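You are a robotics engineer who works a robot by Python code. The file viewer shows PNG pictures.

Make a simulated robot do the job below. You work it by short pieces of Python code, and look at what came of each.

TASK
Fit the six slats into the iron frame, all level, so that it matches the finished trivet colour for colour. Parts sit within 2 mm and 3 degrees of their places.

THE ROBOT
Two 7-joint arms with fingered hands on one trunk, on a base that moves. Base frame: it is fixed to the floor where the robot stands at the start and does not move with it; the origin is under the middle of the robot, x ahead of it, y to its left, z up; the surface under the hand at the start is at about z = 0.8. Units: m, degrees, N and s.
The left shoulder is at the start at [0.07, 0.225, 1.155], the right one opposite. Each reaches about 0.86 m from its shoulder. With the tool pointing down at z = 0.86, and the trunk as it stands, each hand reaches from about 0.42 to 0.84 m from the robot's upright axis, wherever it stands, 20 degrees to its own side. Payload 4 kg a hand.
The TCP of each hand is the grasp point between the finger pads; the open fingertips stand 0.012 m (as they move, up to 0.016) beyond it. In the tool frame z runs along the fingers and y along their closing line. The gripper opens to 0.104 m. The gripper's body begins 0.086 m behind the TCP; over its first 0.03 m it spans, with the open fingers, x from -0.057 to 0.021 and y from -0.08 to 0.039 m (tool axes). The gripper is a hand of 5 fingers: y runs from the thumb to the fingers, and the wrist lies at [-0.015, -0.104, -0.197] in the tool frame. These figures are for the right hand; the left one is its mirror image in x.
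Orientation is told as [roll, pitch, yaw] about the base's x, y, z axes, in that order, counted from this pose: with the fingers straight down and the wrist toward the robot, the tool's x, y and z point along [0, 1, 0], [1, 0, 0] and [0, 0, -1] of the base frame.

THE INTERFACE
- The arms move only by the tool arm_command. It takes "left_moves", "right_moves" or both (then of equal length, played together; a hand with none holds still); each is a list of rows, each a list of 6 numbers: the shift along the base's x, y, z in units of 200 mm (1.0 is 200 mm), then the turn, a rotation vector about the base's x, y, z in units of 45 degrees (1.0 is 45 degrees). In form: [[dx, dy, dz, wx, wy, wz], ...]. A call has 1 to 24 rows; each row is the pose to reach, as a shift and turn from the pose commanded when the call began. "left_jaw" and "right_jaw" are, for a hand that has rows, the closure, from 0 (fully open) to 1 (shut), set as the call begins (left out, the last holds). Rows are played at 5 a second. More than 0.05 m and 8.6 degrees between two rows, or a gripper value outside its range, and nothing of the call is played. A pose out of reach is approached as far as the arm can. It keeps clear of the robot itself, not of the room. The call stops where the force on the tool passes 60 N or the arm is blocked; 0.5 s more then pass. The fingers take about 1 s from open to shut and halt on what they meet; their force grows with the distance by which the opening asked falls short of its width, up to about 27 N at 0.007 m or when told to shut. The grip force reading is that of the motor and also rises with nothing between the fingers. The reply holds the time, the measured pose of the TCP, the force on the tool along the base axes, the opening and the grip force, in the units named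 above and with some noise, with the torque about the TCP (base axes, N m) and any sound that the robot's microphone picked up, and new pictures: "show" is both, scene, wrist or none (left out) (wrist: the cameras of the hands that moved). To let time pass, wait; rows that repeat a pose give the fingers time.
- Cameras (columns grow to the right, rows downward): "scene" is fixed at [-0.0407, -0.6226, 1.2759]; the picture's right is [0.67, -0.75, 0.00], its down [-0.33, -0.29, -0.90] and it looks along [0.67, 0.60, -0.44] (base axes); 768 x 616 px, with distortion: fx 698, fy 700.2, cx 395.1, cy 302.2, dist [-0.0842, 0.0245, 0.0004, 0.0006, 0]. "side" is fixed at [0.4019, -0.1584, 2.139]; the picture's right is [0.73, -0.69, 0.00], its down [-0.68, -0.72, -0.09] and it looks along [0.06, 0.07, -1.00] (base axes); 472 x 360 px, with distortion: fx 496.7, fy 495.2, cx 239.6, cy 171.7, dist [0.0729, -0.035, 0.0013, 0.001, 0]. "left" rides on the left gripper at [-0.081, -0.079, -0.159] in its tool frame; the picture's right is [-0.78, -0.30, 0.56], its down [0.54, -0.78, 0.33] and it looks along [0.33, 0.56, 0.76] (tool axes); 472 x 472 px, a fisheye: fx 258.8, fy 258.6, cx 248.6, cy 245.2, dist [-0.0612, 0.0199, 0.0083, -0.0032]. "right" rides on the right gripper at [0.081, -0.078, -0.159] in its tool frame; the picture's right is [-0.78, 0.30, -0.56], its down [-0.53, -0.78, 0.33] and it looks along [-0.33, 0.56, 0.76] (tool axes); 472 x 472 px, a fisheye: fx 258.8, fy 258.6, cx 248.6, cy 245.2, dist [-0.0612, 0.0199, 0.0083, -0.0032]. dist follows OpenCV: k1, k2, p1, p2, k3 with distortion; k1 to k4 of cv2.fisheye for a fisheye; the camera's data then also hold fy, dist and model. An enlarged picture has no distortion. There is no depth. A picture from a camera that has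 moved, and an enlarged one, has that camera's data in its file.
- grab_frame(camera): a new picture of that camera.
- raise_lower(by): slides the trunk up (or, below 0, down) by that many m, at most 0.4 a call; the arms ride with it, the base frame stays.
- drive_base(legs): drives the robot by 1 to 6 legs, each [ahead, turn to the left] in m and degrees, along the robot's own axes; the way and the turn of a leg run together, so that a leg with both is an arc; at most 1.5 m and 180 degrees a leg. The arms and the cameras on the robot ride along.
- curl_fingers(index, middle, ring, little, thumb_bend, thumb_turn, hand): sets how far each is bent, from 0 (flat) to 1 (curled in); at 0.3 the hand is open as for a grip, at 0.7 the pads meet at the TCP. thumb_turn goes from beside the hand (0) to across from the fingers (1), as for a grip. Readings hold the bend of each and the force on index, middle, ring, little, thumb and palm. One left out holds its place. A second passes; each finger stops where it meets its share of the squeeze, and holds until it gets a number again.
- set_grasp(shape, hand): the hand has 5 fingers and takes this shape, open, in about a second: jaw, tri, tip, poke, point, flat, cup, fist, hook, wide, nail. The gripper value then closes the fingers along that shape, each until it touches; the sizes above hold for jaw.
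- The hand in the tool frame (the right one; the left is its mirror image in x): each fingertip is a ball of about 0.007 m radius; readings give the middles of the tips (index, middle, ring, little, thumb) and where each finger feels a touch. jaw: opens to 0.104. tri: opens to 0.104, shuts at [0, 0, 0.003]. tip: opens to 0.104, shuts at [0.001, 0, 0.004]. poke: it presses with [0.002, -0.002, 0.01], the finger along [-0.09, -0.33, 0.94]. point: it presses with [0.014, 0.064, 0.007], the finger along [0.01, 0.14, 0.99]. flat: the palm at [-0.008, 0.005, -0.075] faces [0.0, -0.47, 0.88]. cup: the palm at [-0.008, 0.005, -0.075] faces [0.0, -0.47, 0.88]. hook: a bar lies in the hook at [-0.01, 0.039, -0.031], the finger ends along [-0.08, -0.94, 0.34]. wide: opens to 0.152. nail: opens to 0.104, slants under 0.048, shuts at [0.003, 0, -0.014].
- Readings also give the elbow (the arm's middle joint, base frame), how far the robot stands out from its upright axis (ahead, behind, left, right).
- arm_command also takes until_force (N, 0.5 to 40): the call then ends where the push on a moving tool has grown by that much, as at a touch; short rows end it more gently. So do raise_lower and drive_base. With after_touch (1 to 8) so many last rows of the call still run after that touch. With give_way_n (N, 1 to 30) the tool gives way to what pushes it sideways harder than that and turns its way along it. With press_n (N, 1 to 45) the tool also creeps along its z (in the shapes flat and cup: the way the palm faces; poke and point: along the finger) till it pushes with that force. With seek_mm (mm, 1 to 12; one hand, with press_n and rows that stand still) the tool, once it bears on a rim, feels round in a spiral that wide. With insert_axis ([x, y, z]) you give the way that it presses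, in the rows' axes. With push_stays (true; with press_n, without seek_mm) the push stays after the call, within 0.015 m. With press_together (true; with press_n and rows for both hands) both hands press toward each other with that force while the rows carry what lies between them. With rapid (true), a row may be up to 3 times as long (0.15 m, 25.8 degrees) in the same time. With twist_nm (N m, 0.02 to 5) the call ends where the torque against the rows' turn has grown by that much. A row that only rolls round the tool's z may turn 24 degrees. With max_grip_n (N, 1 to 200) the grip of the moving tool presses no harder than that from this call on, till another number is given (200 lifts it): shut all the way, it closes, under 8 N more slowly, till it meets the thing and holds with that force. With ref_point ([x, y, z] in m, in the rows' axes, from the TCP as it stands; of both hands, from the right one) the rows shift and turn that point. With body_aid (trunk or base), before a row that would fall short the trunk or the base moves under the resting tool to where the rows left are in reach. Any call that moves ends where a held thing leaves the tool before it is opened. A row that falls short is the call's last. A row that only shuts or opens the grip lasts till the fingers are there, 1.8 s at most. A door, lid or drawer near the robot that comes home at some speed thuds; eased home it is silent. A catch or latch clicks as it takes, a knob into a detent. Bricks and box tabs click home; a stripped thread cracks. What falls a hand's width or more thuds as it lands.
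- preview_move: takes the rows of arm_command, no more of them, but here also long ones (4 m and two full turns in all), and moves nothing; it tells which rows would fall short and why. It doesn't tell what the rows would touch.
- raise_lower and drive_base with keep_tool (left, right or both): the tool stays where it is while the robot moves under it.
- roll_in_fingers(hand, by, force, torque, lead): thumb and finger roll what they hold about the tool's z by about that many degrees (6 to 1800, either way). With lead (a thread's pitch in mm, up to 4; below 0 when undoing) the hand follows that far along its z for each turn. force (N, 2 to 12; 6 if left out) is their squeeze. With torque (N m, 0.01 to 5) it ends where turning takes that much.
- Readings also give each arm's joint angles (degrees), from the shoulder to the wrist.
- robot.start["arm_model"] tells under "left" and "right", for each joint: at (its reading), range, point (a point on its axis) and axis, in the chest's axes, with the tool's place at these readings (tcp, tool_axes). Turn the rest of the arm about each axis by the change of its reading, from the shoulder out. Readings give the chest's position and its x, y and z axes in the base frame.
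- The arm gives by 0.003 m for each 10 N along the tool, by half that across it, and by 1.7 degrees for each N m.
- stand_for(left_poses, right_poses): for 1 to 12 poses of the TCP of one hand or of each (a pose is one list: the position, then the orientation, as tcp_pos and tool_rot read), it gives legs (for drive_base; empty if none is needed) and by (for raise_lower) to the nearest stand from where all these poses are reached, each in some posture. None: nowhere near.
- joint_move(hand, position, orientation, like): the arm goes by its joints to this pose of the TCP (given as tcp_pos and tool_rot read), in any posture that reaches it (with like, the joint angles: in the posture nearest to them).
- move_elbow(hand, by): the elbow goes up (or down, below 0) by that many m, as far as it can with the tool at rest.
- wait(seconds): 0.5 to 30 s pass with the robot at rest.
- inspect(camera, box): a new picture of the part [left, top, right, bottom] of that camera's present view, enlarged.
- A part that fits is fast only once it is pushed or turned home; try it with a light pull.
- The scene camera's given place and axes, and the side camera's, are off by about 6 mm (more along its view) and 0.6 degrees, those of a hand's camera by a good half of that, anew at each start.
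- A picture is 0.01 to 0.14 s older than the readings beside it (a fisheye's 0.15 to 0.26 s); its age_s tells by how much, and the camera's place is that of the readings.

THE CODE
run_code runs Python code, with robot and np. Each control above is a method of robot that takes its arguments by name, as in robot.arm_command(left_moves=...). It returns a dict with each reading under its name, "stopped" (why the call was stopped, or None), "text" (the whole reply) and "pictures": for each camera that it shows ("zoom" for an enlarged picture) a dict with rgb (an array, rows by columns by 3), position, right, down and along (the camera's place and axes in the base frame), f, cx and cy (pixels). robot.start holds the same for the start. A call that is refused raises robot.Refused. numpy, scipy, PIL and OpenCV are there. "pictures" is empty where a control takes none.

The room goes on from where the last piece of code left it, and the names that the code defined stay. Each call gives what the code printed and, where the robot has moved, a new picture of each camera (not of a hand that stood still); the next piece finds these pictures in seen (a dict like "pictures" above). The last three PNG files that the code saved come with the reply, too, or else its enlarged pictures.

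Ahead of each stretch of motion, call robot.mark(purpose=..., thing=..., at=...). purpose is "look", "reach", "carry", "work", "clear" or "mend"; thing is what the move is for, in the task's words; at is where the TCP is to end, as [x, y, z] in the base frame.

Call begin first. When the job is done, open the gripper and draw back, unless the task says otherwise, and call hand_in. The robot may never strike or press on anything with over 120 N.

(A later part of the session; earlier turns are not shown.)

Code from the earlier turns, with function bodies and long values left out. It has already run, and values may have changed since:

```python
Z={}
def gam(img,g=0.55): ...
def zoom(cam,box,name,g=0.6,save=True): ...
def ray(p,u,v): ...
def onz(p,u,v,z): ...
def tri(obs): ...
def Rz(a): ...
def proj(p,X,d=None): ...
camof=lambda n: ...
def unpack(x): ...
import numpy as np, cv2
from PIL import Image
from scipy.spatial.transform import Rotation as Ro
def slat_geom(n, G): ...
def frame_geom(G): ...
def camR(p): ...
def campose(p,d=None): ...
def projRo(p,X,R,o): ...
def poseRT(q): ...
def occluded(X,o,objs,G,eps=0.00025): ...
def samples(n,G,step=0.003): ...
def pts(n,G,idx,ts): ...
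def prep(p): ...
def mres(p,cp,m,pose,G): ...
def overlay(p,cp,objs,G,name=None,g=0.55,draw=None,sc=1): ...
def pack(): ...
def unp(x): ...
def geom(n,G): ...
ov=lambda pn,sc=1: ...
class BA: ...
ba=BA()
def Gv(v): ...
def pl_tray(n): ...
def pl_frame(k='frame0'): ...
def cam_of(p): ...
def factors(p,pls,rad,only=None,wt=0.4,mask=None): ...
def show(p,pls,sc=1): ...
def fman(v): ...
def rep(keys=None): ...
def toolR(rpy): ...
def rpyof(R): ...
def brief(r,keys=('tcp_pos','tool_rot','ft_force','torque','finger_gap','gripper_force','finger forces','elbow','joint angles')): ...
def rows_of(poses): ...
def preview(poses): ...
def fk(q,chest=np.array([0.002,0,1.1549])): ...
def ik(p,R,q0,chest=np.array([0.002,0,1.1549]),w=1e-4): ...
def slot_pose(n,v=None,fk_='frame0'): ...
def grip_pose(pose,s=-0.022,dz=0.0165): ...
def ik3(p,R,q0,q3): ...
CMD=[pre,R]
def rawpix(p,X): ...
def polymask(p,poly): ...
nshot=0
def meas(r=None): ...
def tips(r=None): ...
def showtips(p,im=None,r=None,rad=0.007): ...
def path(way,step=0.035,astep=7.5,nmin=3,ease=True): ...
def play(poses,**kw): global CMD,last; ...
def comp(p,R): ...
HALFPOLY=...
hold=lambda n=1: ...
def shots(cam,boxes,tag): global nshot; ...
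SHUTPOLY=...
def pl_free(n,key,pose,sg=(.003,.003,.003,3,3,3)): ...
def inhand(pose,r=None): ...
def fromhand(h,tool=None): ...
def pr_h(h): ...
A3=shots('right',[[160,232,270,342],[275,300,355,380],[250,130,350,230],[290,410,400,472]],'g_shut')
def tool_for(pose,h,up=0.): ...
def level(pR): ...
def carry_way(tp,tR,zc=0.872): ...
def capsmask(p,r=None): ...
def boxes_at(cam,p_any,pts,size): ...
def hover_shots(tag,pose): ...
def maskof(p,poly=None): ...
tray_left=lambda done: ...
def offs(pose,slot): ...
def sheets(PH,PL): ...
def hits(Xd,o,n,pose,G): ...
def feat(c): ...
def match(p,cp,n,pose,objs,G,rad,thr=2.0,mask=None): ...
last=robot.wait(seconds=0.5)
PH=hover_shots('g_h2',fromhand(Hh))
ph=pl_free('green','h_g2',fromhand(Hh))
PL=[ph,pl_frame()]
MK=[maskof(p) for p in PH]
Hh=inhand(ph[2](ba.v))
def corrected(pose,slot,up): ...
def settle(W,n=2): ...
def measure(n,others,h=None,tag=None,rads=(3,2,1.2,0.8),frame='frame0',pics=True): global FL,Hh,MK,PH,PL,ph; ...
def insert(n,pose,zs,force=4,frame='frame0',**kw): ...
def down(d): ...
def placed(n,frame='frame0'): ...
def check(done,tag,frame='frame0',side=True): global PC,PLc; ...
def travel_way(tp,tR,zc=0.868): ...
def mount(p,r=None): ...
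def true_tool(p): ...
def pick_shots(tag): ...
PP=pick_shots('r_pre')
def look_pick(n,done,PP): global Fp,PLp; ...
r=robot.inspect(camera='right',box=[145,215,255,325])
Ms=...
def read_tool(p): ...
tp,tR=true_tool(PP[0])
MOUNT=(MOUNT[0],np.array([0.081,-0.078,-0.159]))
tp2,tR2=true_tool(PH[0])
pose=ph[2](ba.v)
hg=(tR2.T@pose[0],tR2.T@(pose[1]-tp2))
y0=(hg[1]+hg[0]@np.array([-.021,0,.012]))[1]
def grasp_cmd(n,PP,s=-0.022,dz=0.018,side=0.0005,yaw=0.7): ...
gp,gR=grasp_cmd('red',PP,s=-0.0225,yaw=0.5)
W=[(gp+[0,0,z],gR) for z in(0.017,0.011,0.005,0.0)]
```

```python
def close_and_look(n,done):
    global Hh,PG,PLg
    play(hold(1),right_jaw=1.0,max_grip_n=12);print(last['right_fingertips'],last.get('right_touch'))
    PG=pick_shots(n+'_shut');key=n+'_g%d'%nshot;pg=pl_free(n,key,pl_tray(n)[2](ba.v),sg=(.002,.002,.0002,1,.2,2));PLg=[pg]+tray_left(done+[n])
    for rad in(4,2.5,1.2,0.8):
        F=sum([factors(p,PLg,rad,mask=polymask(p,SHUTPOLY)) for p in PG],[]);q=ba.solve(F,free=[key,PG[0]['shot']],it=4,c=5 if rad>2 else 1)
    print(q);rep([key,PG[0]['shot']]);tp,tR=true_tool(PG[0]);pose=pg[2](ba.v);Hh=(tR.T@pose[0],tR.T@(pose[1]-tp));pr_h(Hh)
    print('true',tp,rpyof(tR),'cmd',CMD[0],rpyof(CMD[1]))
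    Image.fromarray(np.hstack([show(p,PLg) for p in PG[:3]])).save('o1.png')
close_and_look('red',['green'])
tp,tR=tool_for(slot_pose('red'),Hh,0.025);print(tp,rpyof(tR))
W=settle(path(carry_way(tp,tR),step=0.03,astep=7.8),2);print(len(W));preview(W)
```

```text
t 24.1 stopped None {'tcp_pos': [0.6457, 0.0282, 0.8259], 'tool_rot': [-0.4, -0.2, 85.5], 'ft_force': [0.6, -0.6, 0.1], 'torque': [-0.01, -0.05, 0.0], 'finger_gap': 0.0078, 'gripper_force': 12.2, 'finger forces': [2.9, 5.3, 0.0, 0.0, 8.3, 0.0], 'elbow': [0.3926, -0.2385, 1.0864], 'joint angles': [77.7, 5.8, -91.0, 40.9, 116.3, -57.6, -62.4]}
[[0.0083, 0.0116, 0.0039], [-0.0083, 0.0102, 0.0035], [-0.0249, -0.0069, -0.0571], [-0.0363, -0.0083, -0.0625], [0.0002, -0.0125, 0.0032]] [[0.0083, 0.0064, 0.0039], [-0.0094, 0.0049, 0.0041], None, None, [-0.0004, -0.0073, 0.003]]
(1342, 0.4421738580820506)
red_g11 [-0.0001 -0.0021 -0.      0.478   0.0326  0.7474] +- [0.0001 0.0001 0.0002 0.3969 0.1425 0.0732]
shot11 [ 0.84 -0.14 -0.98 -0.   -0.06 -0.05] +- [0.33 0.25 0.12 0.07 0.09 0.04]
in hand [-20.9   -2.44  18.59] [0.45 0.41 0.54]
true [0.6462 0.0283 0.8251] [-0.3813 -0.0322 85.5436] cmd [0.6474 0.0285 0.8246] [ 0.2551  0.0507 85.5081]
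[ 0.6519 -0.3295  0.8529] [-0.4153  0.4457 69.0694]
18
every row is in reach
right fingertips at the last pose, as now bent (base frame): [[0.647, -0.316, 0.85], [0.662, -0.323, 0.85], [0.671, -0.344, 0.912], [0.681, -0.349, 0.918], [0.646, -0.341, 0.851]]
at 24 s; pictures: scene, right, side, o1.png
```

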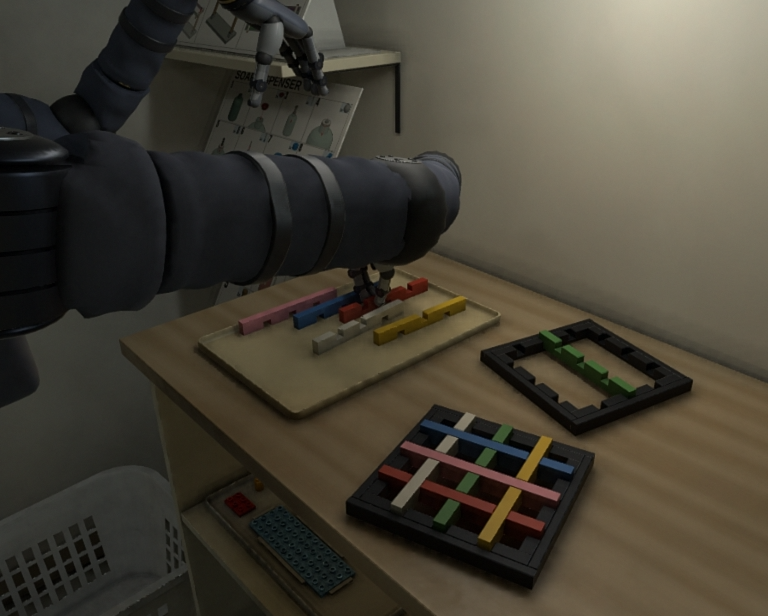

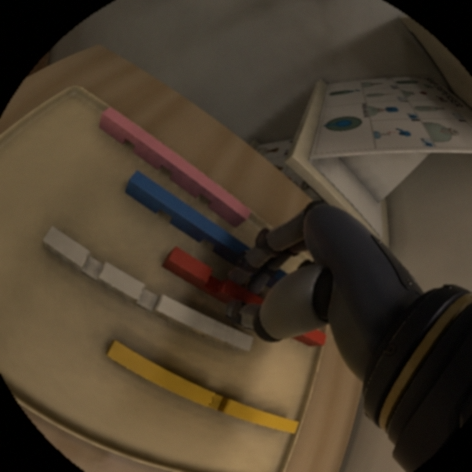

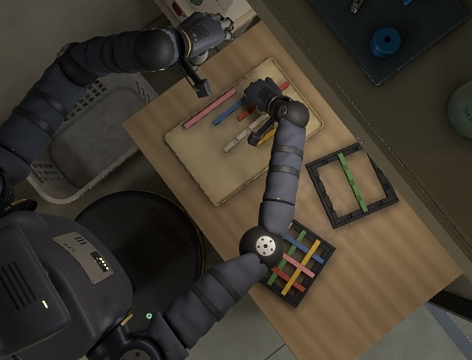

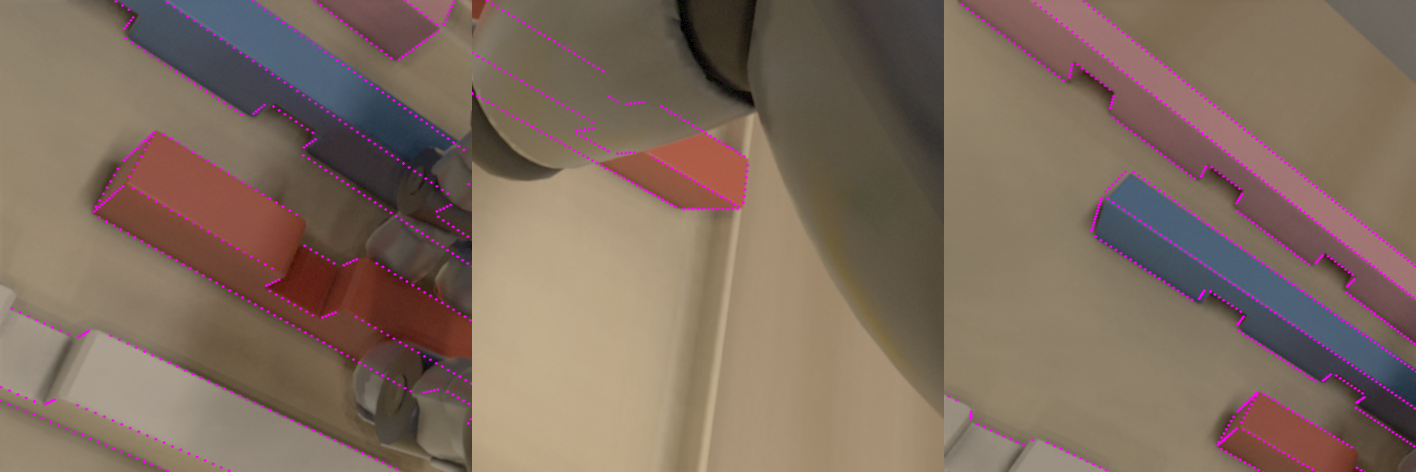

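```python
y0=-0.0019
robot.mark(purpose='carry',thing='red slat',at=tool_for(slot_pose('red'),Hh)[0].tolist())
play(W+[W[-1]]);print(last['right_fingertips'],last.get('right_touch'))
def placed(n): return (n,[],lambda v,n=n:slot_pose(n,v))
def measure(n,done,rads=(4,3,2,1.2,0.8),pics=True):
    global PH,PL,ph,Hh,MK,FL
    tag='h%d'%(nshot+1);PH=hover_shots(tag,fromhand(Hh));pose=fromhand(Hh,read_tool(PH[0]))
    ph=pl_free(n,tag,pose);PL=[ph,pl_frame()]+[placed(d) for d in done];MK=[maskof(p) for p in PH]
    for rad in rads:
        FL=sum([factors(p,PL,rad,mask=m,only=[n,'frame']) for p,m in zip(PH,MK)],[])
        q=ba.solve(FL,free=[tag,PH[0]['shot']],it=4,c=5 if rad>2.5 else 2 if rad>1.5 else 1)
    print(q);rep([tag,PH[0]['shot']]);pose=ph[2](ba.v);offs(pose,slot_pose(n));tp,tR=true_tool(PH[0]);Hh=(tR.T@pose[0],tR.T@(pose[1]-tp));pr_h(Hh)
    print('true',tp,rpyof(tR),'cmd',CMD[0],rpyof(CMD[1]))
    if pics: sheets(PH,PL)
    return pose
pose=measure('red',['green'])
```

```text
t 28.0 stopped None {'tcp_pos': [0.6505, -0.3294, 0.8544], 'tool_rot': [-0.5, 0.3, 69.4], 'ft_force': [0.1, 0.1, -0.4], 'torque': [0.04, 0.0, 0.06], 'finger_gap': 0.0061, 'gripper_force': 11.9, 'finger forces': [4.9, 7.5, 0.0, 0.0, 12.4, 0.0], 'elbow': [0.3179, -0.4351, 1.1055], 'joint angles': [78.7, 43.3, -87.9, 48.2, 123.3, -66.7, -75.0]}
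[[0.0089, 0.0118, 0.004], [-0.007, 0.0091, 0.0047], [-0.0246, -0.0048, -0.0657], [-0.0372, -0.0056, -0.071], [0.001, -0.0115, 0.0028]] [[0.0091, 0.0062, 0.0042], [-0.0077, 0.0037, 0.0035], None, None, [0.0006, -0.0075, 0.0022]]
(660, 0.4339391861198302)
h12 [-0.0012  0.0009  0.0001 -1.6432  1.4701 -4.7211] +- [0.0001 0.0003 0.0005 0.5775 0.324  0.3049]
shot12 [ 0.46 -1.25  0.75  0.11  0.09 -0.09] +- [0.43 0.3  0.14 0.06 0.09 0.04]
offset in slot axes (mm): near end [-3.34  6.44 26.56] middle [-3.62 -0.19 24.62] far end [-3.91 -6.83 22.67] rpy [-1.57  1.33 -4.56]
in hand [-19.61  -3.58  18.87] [-1.4   1.93 -4.29]
true [ 0.6499 -0.3279  0.8527] [-0.583   0.2118 69.3467] cmd [ 0.6519 -0.3295  0.8529] [-0.4153  0.4457 69.0694]
at 28 s; pictures: scene, right, side, o1.png, o2.png, o3.png
```

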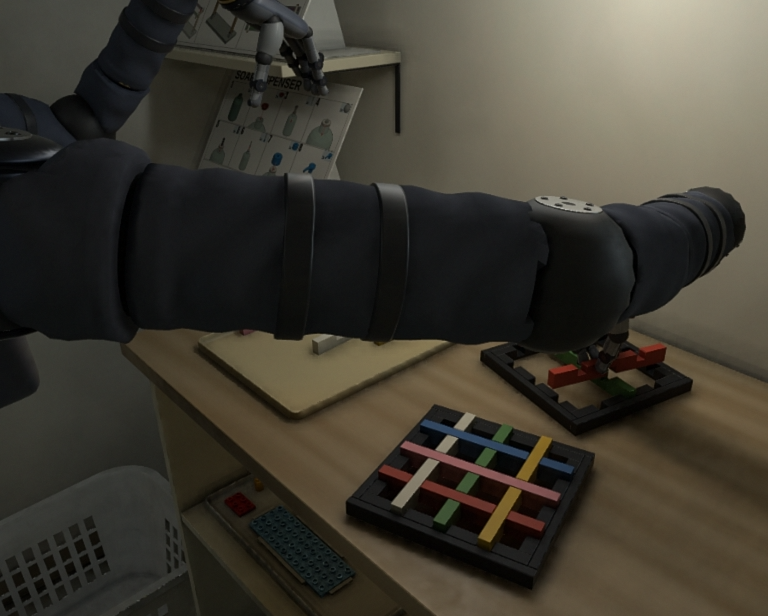

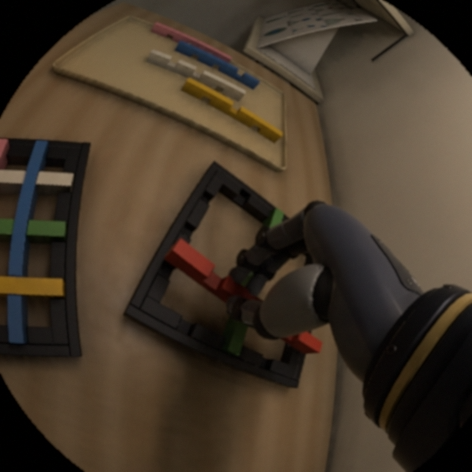

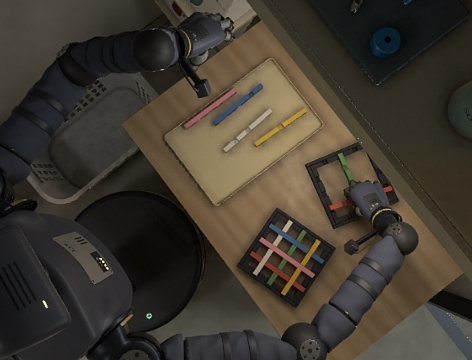

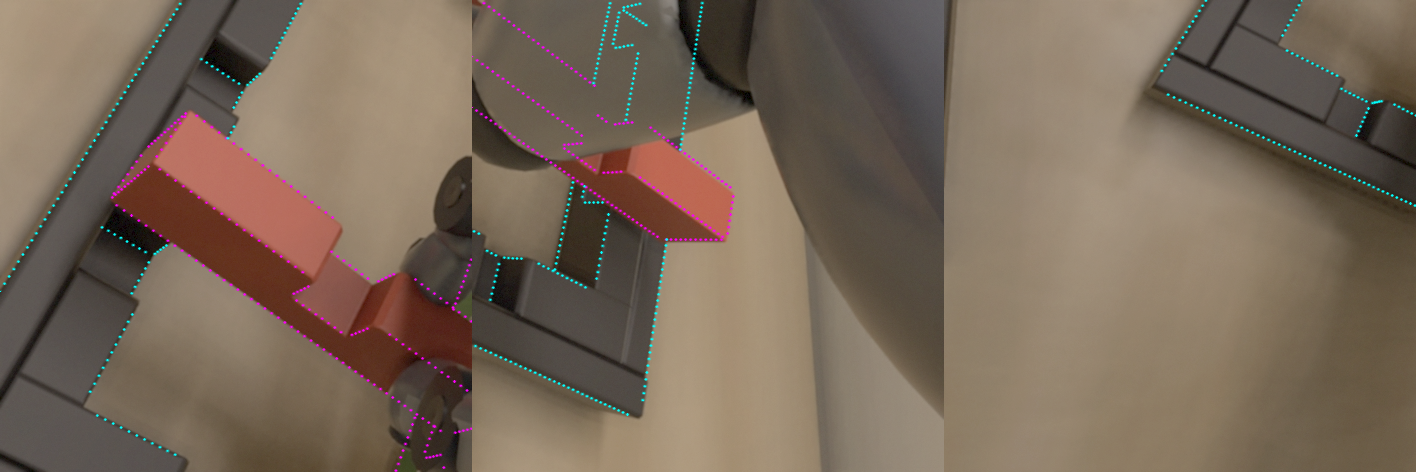

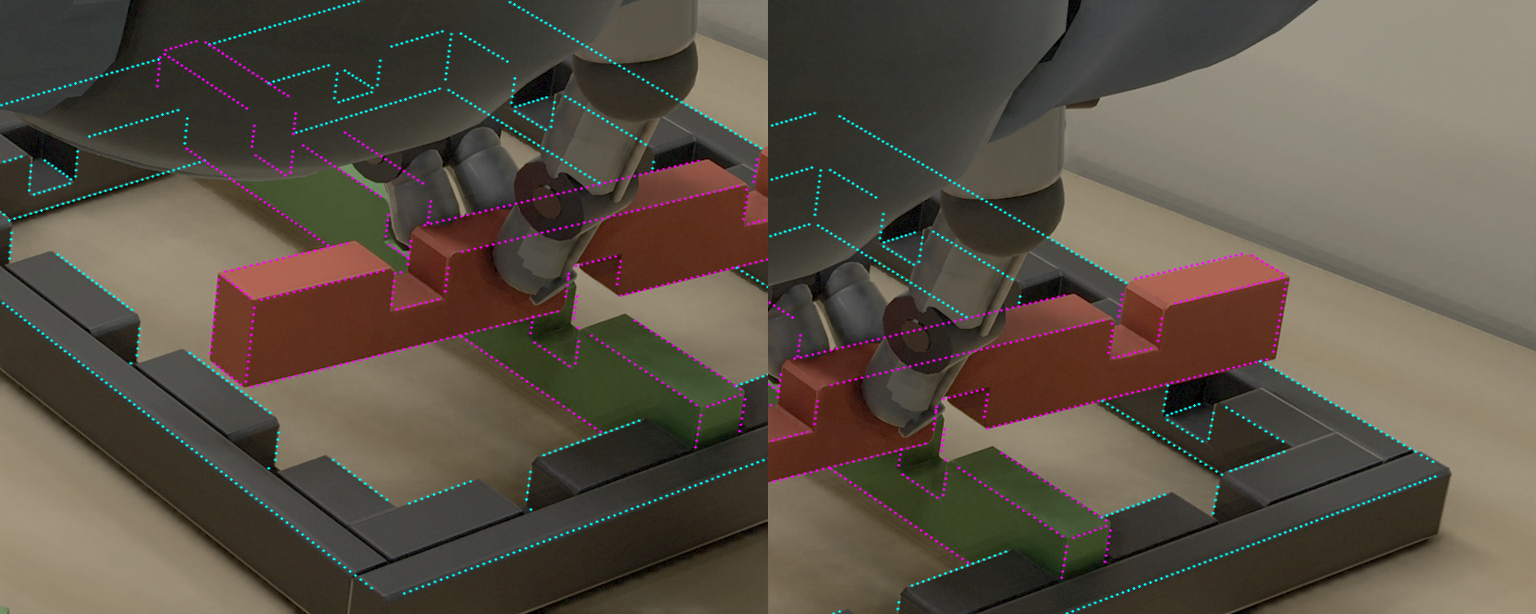

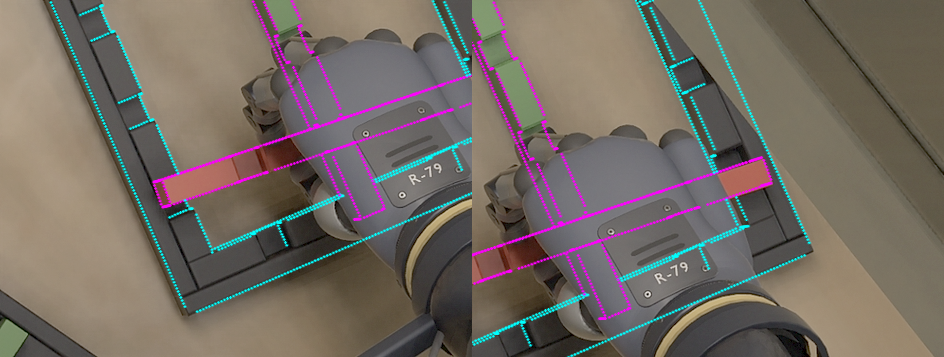

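```python
def capsmask(p,r=None):
    r=r or last;tp,tR=meas(r);T=lambda x:tp+tR@np.array(x);ft=np.array(r['right_fingertips']);el=np.array(r['right_elbow']);wr=T([-.015,-.104,-.197])
    C=[(el,wr,.052),(np.array([.07,-.225,1.155]),el,.058),(wr,T([-.015,-.04,-.125]),.044),(T([-.015,-.04,-.125]),T([-.02,.01,-.085]),.042),(wr,T([.081,-.078,-.165]),.015),(T([.081,-.078,-.165]),T([.09,-.09,-.185]),.024),
       (T(ft[4]),T(ft[4]+[0,-.010,-.022]),.0095),(T(ft[4]+[0,-.010,-.022]),T([0,-.036,-.065]),.012),(T([0,-.036,-.065]),T([0,-.04,-.1]),.018)]
    for i in(0,1): C+=[(T(ft[i]),T(ft[i]+[0,.010,-.016]),.008),(T(ft[i]+[0,.010,-.016]),T(ft[i]+[0,.022,-.04]),.01),(T(ft[i]+[0,.022,-.04]),T([ft[i][0],.025,-.085]),.012)]
    for i in(2,3): C+=[(T(ft[i]),T(ft[i]+[0,.035,.012]),.014)]
    o=cam_of(p)[1](ba.v)[1]
    def m(X,u):
        d=o-X;d/=np.linalg.norm(d,axis=1)[:,None];out=np.zeros(len(X),bool)
        for a,b,rad in C:
            for t in np.linspace(0,1,max(2,int(np.linalg.norm(b-a)/rad*3))):
                c=a+(b-a)*t-X;s=(c*d).sum(1);out|=(s>-0.002)&((c*c).sum(1)-s*s<rad*rad)
        if p['cam']=='side':
            q=rawpix(p,X);out|=(q[:,0]-356)*0.72-(q[:,1]-142)*0.69>-2
        return out
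    return m
pose=measure('red',['green'],pics=False)
def corrected(pose,slot,up):
    dR=slot[0]@pose[0].T;mp,mR=true_tool(PH[0]);newp=slot[1]+[0,0,up]+dR@(mp-pose[1])
    return CMD[0]+(newp-mp),dR@CMD[1]
tp,tR=corrected(pose,slot_pose('red'),0.0215);print(tp,rpyof(tR))
play(settle(path([(tp,tR)],step=0.005,astep=2,nmin=2,ease=False),2));print(last['right_fingertips'])
pose=measure('red',['green'])
```

```text
(1176, 0.3725259148810881)
h13 [-0.0002  0.0016  0.0006 -0.1641 -0.0986 -0.2042] +- [0.0001 0.0001 0.0001 0.2987 0.0643 0.0479]
shot13 [ 0.41 -1.52  0.67  0.05  0.11 -0.09] +- [0.36 0.21 0.13 0.05 0.08 0.04]
offset in slot axes (mm): near end [-3.42  6.51 26.72] middle [-3.74 -0.57 24.81] far end [-4.06 -7.65 22.9 ] rpy [-1.85  1.31 -4.86]
in hand [-19.56  -3.93  18.8 ] [-1.65  1.94 -4.56]
true [ 0.6498 -0.3279  0.8529] [-0.614   0.2459 69.3085] cmd [ 0.6519 -0.3295  0.8529] [-0.4153  0.4457 69.0694]
[ 0.6541 -0.3322  0.8492] [-1.8617 -1.2971 73.9228]
t 29.2 stopped None {'tcp_pos': [0.6522, -0.3315, 0.8507], 'tool_rot': [-2.1, -1.6, 73.9], 'ft_force': [-0.1, 0.5, 1.2], 'torque': [-0.02, -0.01, 0.0], 'finger_gap': 0.0062, 'gripper_force': 12.3, 'finger forces': [4.8, 8.1, 0.0, 0.1, 12.9, 0.1], 'elbow': [0.322, -0.4309, 1.1003], 'joint angles': [77.3, 41.9, -85.7, 44.1, 124.9, -69.3, -82.8]}
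[[0.0089, 0.0118, 0.004], [-0.007, 0.0091, 0.0047], [-0.0246, -0.0048, -0.0657], [-0.0372, -0.0056, -0.071], [0.001, -0.0115, 0.0028]]
(1135, 0.3592477323250846)
h14 [-0.0005  0.0002 -0.0001  0.0516 -0.1819 -0.1111] +- [0.0001 0.0001 0.0001 0.2876 0.0603 0.0458]
shot14 [-0.29 -0.4  -0.44  0.02 -0.01 -0.04] +- [0.37 0.22 0.16 0.05 0.08 0.04]
offset in slot axes (mm): near end [ 0.39  0.58 21.18] middle [ 0.39 -0.1  21.5 ] far end [ 0.38 -0.78 21.82] rpy [ 0.19 -0.22 -0.47]
in hand [-19.7   -3.75  19.24] [-1.6   1.77 -4.71]
true [ 0.6522 -0.3309  0.8496] [-2.1244 -1.6198 73.8559] cmd [ 0.6541 -0.3322  0.8492] [-1.8617 -1.2971 73.9228]
at 29 s; pictures: scene, right, side, o1.png, o2.png, o3.png
```

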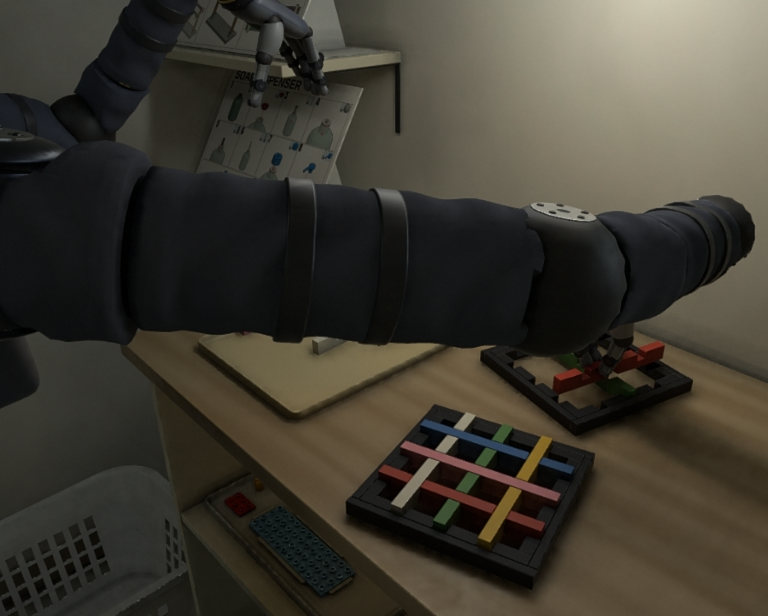

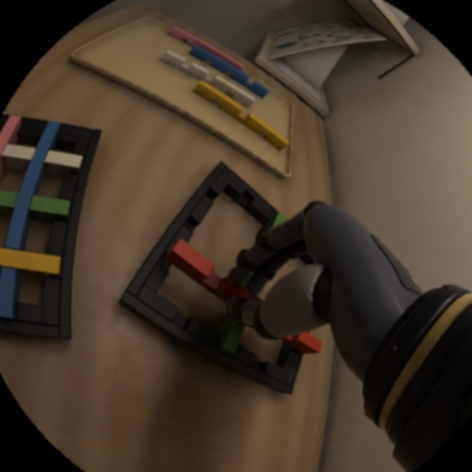

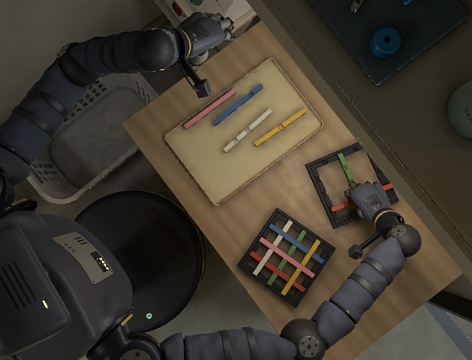

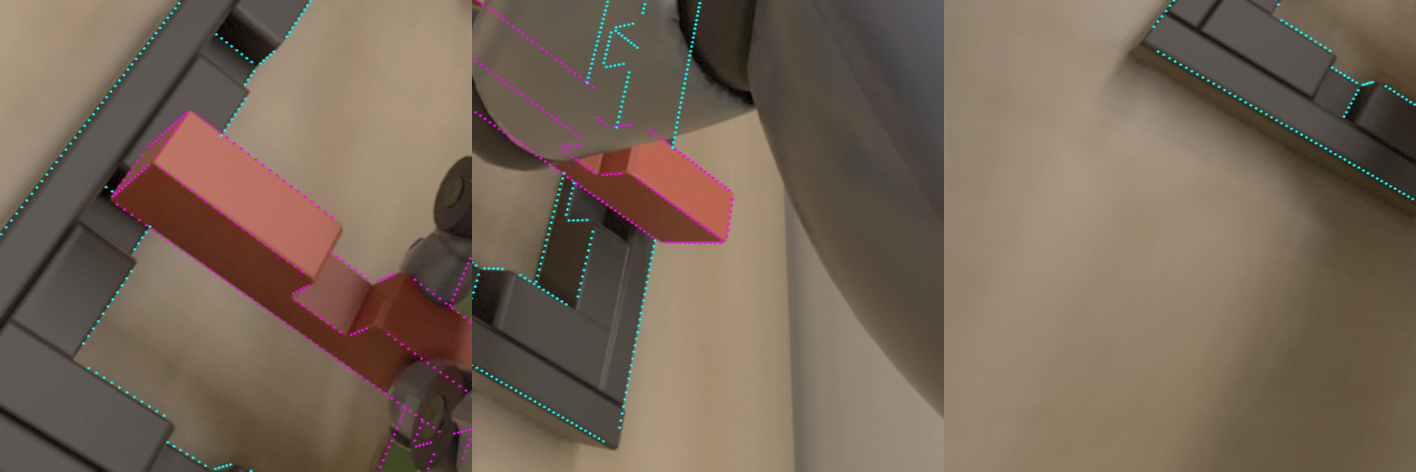

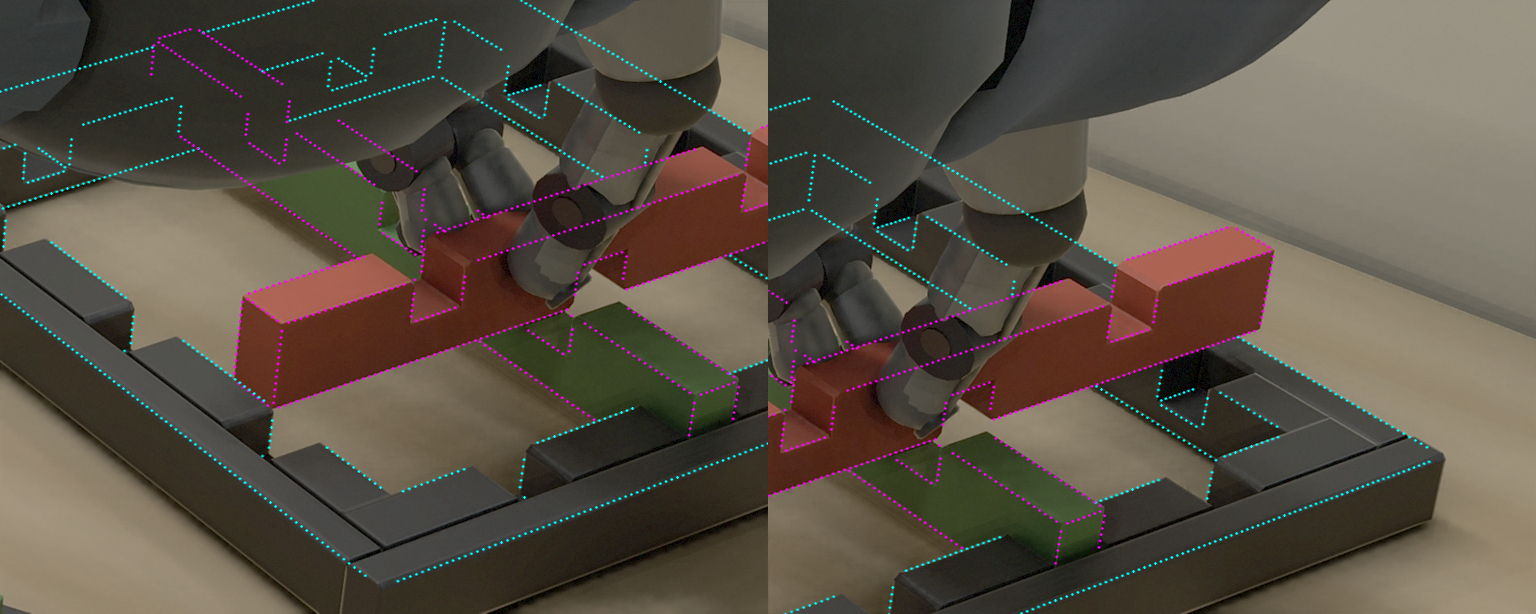

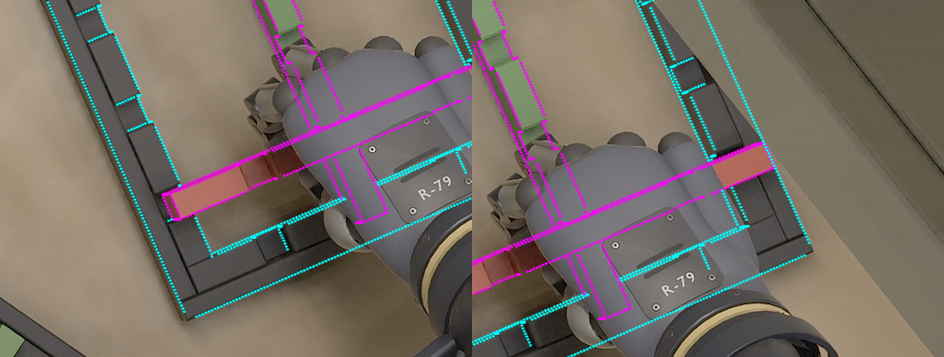

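```python
def insert(n,pose,zs,force=6,**kw):
    s=slot_pose(n);W=[corrected(pose,s,z) for z in zs]
    r=play(W,until_force=force,**kw);print(r['right_fingertips'],r.get('right_touch'),[l for l in r['text'].split('\n') if 'sound' in l or 'heard' in l]);return r
insert('red',pose,[0.0195,0.016,0.012,0.008,0.004,0.0015,0.0003])
pose=measure('red',['green'])
```

```text
t 30.8 stopped None {'tcp_pos': [0.6525, -0.3322, 0.8304], 'tool_rot': [-1.9, -1.2, 74.5], 'ft_force': [-0.9, 0.4, 1.3], 'torque': [0.01, 0.04, 0.03], 'finger_gap': 0.0063, 'gripper_force': 12.1, 'finger forces': [4.8, 8.6, 0.0, 0.0, 13.3, 0.0], 'elbow': [0.3316, -0.4225, 1.087], 'joint angles': [75.3, 39.7, -84.9, 40.1, 124.8, -69.9, -85.8]}
[[0.0091, 0.0102, 0.0044], [-0.0087, 0.0085, 0.0031], [-0.0246, -0.0048, -0.0657], [-0.0372, -0.0056, -0.071], [0.001, -0.0115, 0.0028]] [[0.0084, 0.0048, 0.0035], [-0.0068, 0.0045, 0.0032], None, None, [0.0013, -0.0072, 0.0028]] []
(968, 0.687004646828861)
h15 [-0.0005  0.001   0.0013  2.148  -0.5573 -0.226 ] +- [0.0001 0.0001 0.0001 0.4176 0.0738 0.0536]
shot15 [ 0.88 -1.25 -2.33  0.3   0.17 -0.06] +- [0.4  0.26 0.18 0.06 0.09 0.05]
offset in slot axes (mm): near end [0.43 0.16 0.46] middle [0.43 0.12 1.17] far end [0.43 0.09 1.88] rpy [ 1.83 -0.49 -0.03]
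in hand [-20.01  -3.92  21.15] [ 0.23  1.26 -5.09]
true [ 0.652  -0.3307  0.8312] [-1.8796 -1.4399 74.6896] cmd [ 0.6538 -0.332   0.8281] [-1.6281 -1.1302 74.3848]
at 31 s; pictures: scene, right, side, o1.png, o2.png, o3.png
```

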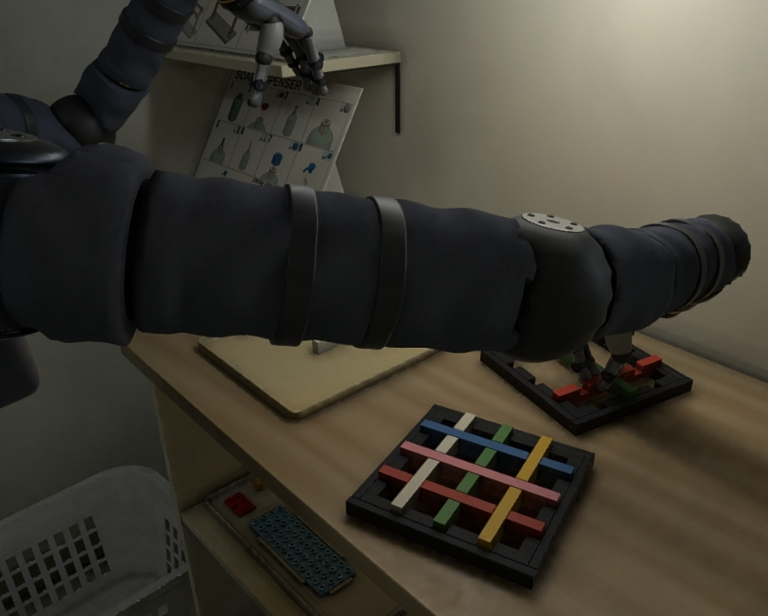

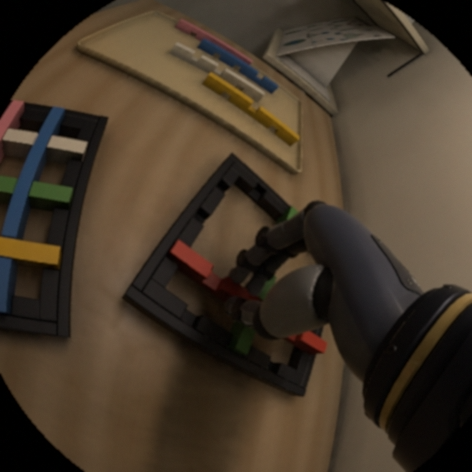

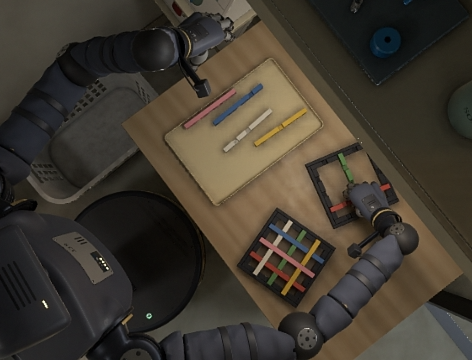

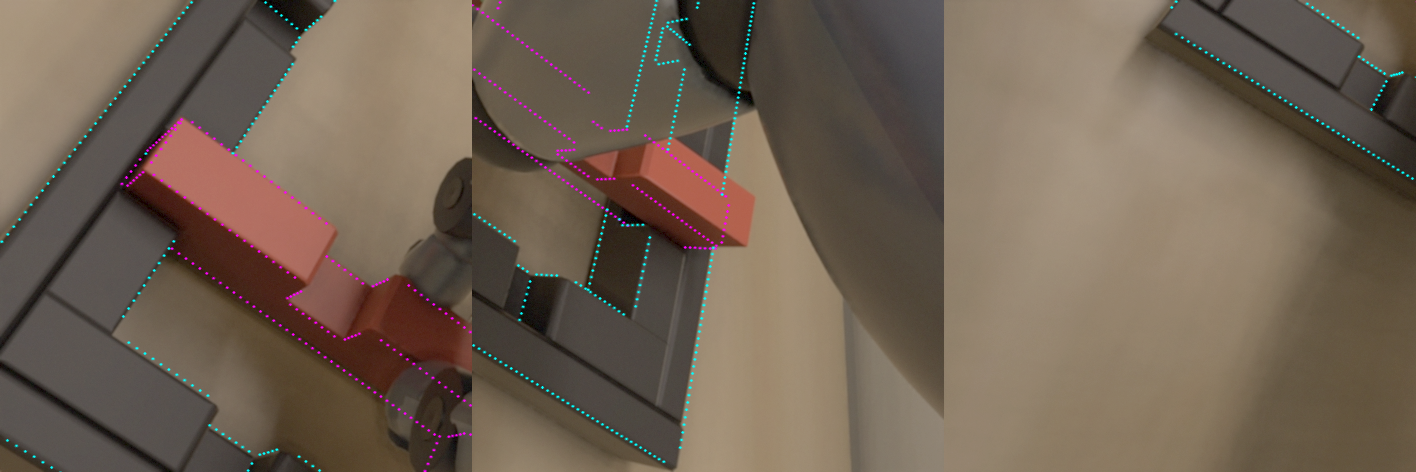

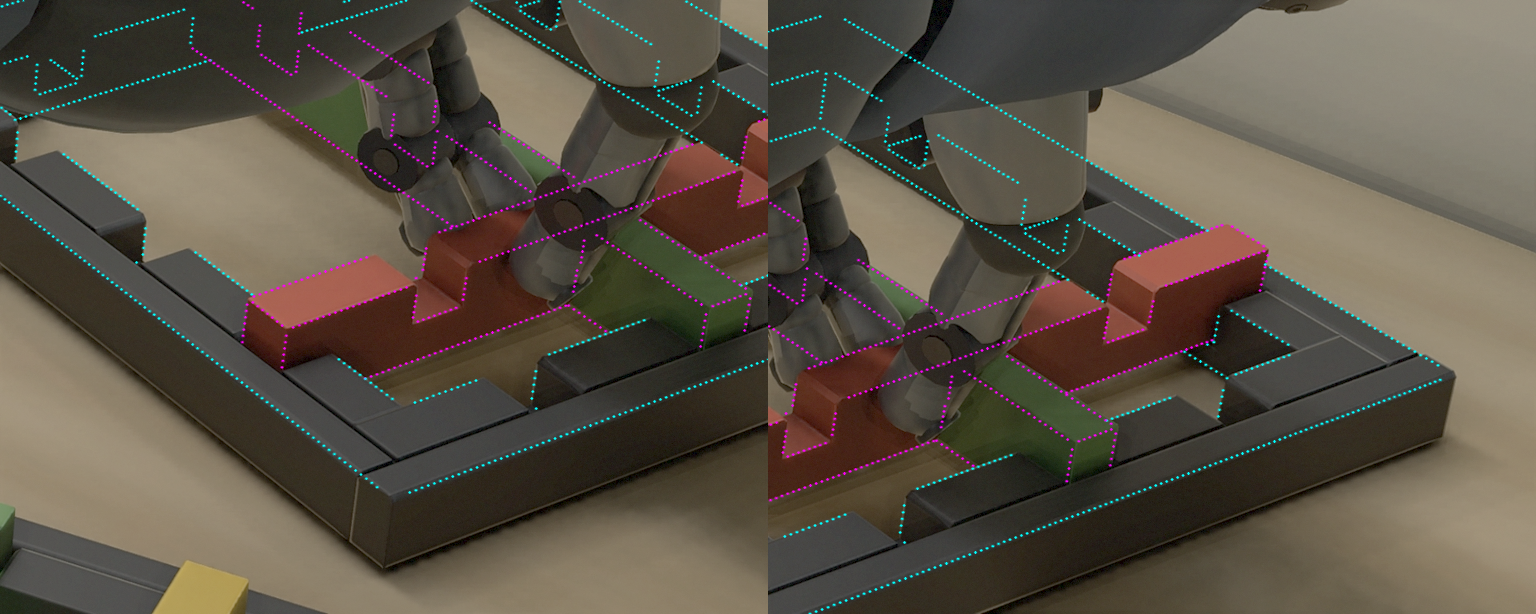

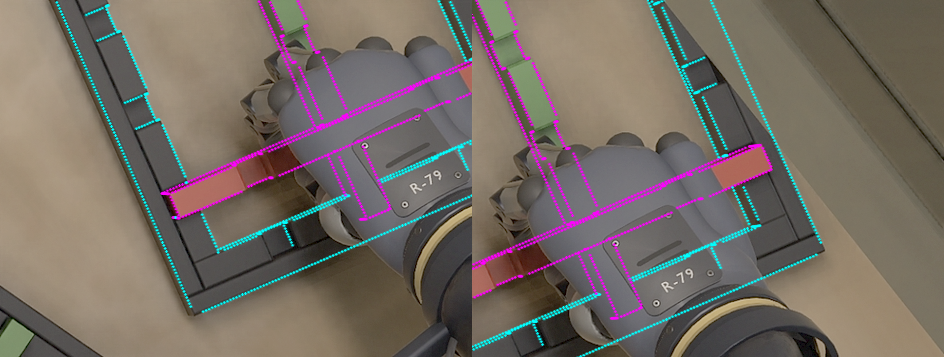

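```python
robot.mark(purpose='clear',thing='red slat',at=(CMD[0]+[0,0,0.04]).tolist())
play(hold(1),right_jaw=0.81);print(last['right_fingertips'],last.get('right_touch'))
pose=measure('red',['green'])
```

```text
t 32.3 stopped None {'tcp_pos': [0.6531, -0.3325, 0.8287], 'tool_rot': [-2.0, -1.1, 74.5], 'ft_force': [-0.6, 0.2, -0.3], 'torque': [-0.03, -0.01, 0.0], 'finger_gap': 0.0194, 'gripper_force': 0.1, 'finger forces': [0.0, 0.1, 0.0, 0.0, 0.1, 0.0], 'elbow': [0.3316, -0.4225, 1.087], 'joint angles': [75.2, 39.7, -84.9, 40.1, 124.8, -69.8, -85.9]}
[[0.0086, 0.0175, 0.0038], [-0.0088, 0.0166, 0.0041], [-0.026, -0.0071, -0.0578], [-0.0379, -0.0072, -0.0633], [0.0009, -0.0176, 0.0025]] None
(1076, 0.34882085326211354)
h16 [-0.0011  0.0006  0.0037 -0.9759  0.3779  0.2217] +- [0.0001 0.0001 0.0001 0.3802 0.0671 0.05  ]
shot16 [ 0.17 -0.79 -0.42  0.06  0.01 -0.13] +- [0.37 0.25 0.17 0.06 0.09 0.04]
offset in slot axes (mm): near end [ 0.55 -0.11  0.3 ] middle [ 0.55 -0.07  0.39] far end [ 0.55 -0.02  0.49] rpy [ 0.55 -0.07  0.03]
in hand [-19.45  -3.97  18.19] [-0.75  1.7  -5.  ]
true [ 0.6527 -0.3309  0.8275] [-1.8729 -1.1441 74.64  ] cmd [ 0.6538 -0.332   0.8281] [-1.6281 -1.1302 74.3848]
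at 32 s; pictures: scene, right, side, o1.png, o2.png, o3.png
```

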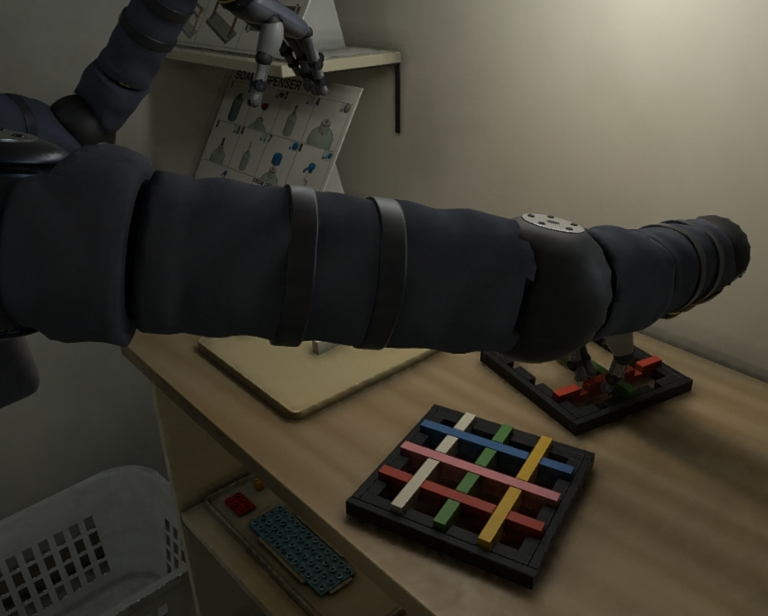

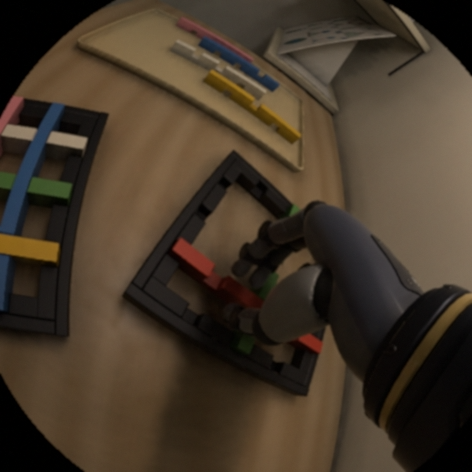

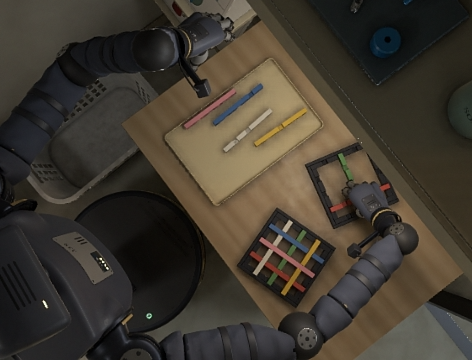

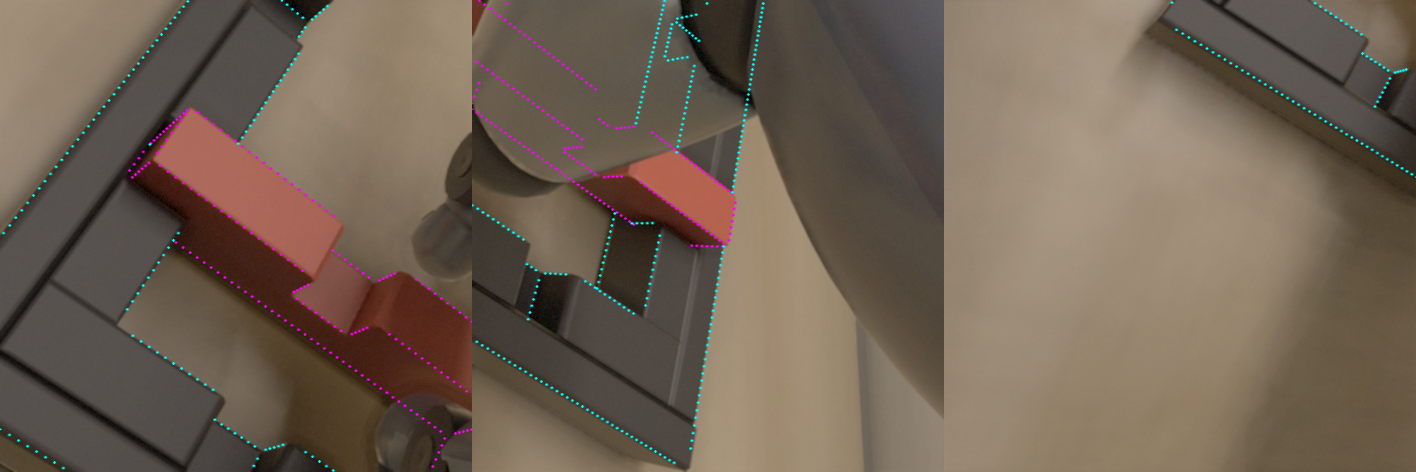

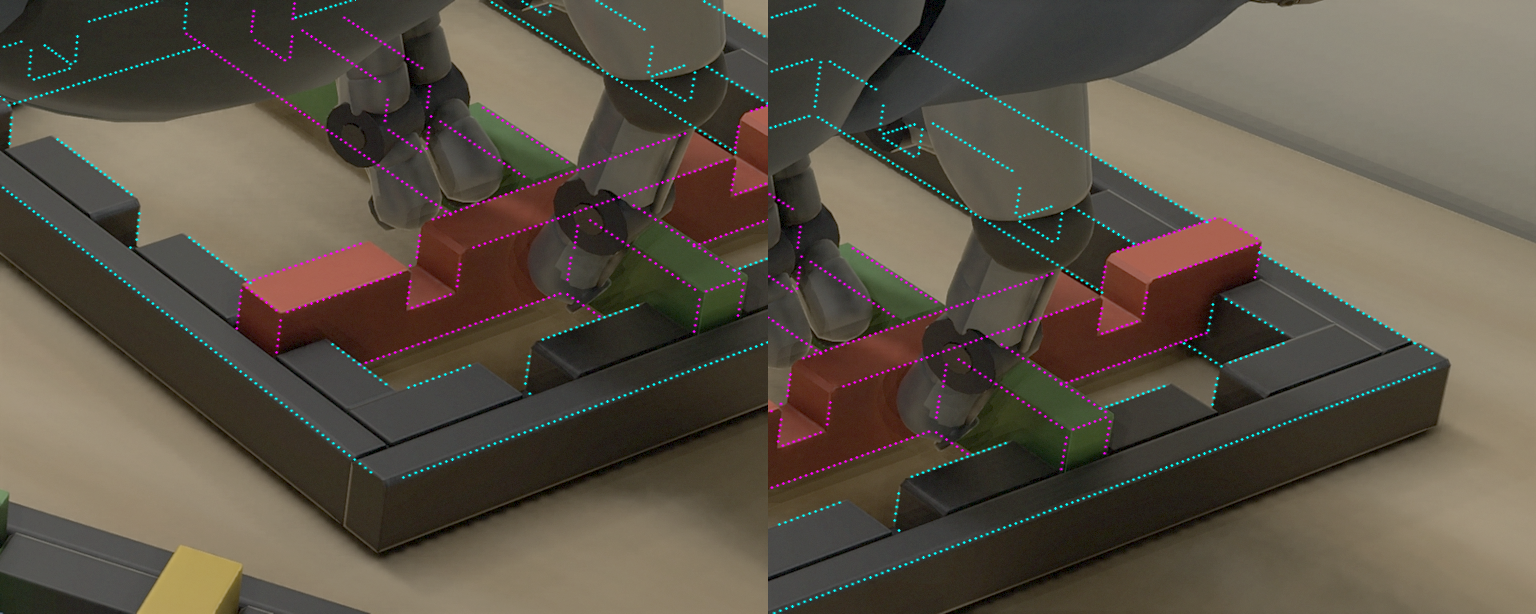

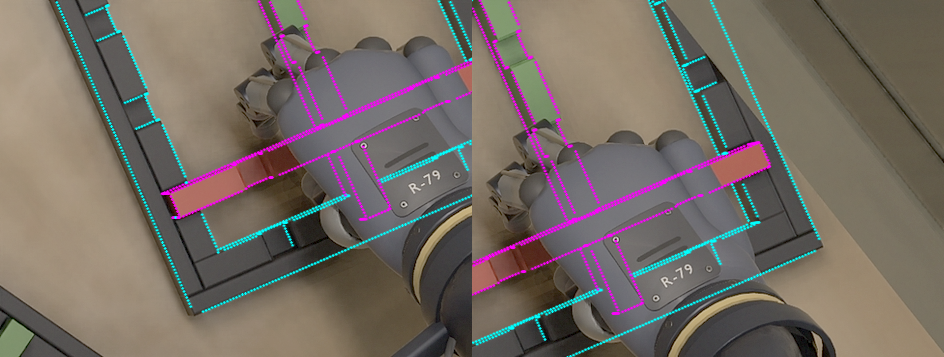

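```python
done=['green','red']
def grasp_target(n,s=-0.022,dz=0.017,yaw=0.5):
    R,t=pl_tray(n)[2](ba.v);wR=R@toolR([0,0,90+yaw]);return t+R@np.array([s,0,dz])-wR[:,1]*y0,wR
gp,gR=grasp_target('white',s=-0.0225);gp=gp+[0.001,-0.0005,0];print(gp,rpyof(gR))
W=path(travel_way(gp+[0,0,0.026],gR),step=0.032,astep=7.8)+[(gp+[0,0,z],gR) for z in(0.019,0.011,0.004,0.0)];print(len(W));preview(W)
robot.mark(purpose='reach',thing='white slat',at=gp.tolist())
play(W,right_jaw=0.78);print(last['right_fingertips'],last.get('right_touch'))
PP=pick_shots('w_pre');tp,tR=look_pick('white',done,PP);R,t=pl_tray('white')[2](ba.v);pr_h((tR.T@R,tR.T@(t-tp)))
```

```text
[ 0.5604 -0.0042  0.8237] [ 0.      0.     88.7245]
18
every row is in reach
right fingertips at the last pose, as now bent (base frame): [[0.55, 0.013, 0.821], [0.568, 0.013, 0.821], [0.583, -0.012, 0.883], [0.595, -0.012, 0.888], [0.558, -0.022, 0.822]]
t 36.4 stopped None {'tcp_pos': [0.5594, -0.0035, 0.8243], 'tool_rot': [-0.4, -0.1, 88.8], 'ft_force': [-0.2, -0.8, 0.5], 'torque': [-0.03, -0.01, 0.0], 'finger_gap': 0.0219, 'gripper_force': 0.1, 'finger forces': [0.1, 0.1, 0.1, 0.0, 0.0, 0.0], 'elbow': [0.3742, -0.3396, 1.091], 'joint angles': [78.1, 23.5, -95.3, 75.2, 109.2, -49.2, -48.6]}
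[[0.0085, 0.0182, 0.0036], [-0.0095, 0.0192, 0.0045], [-0.0251, -0.0072, -0.0551], [-0.0363, -0.0073, -0.0624], [0.0001, -0.0201, 0.0031]] None
(753, 0.3861711076784474)
shot17 [-0.02 -0.15 -0.24 -0.07 -0.13 -0.13] +- [0.35 0.26 0.16 0.07 0.09 0.04]
true [ 0.5599 -0.004   0.8239] [-0.3679 -0.0914 88.8337] meas [ 0.5594 -0.0035  0.8243] cmd [ 0.5604 -0.0042  0.8237] [ 0.      0.     88.7245]
in hand [-21.89  -1.94  17.29] [-0.1   0.37 -0.61]
at 36 s; pictures: scene, right, side, o1.png
```

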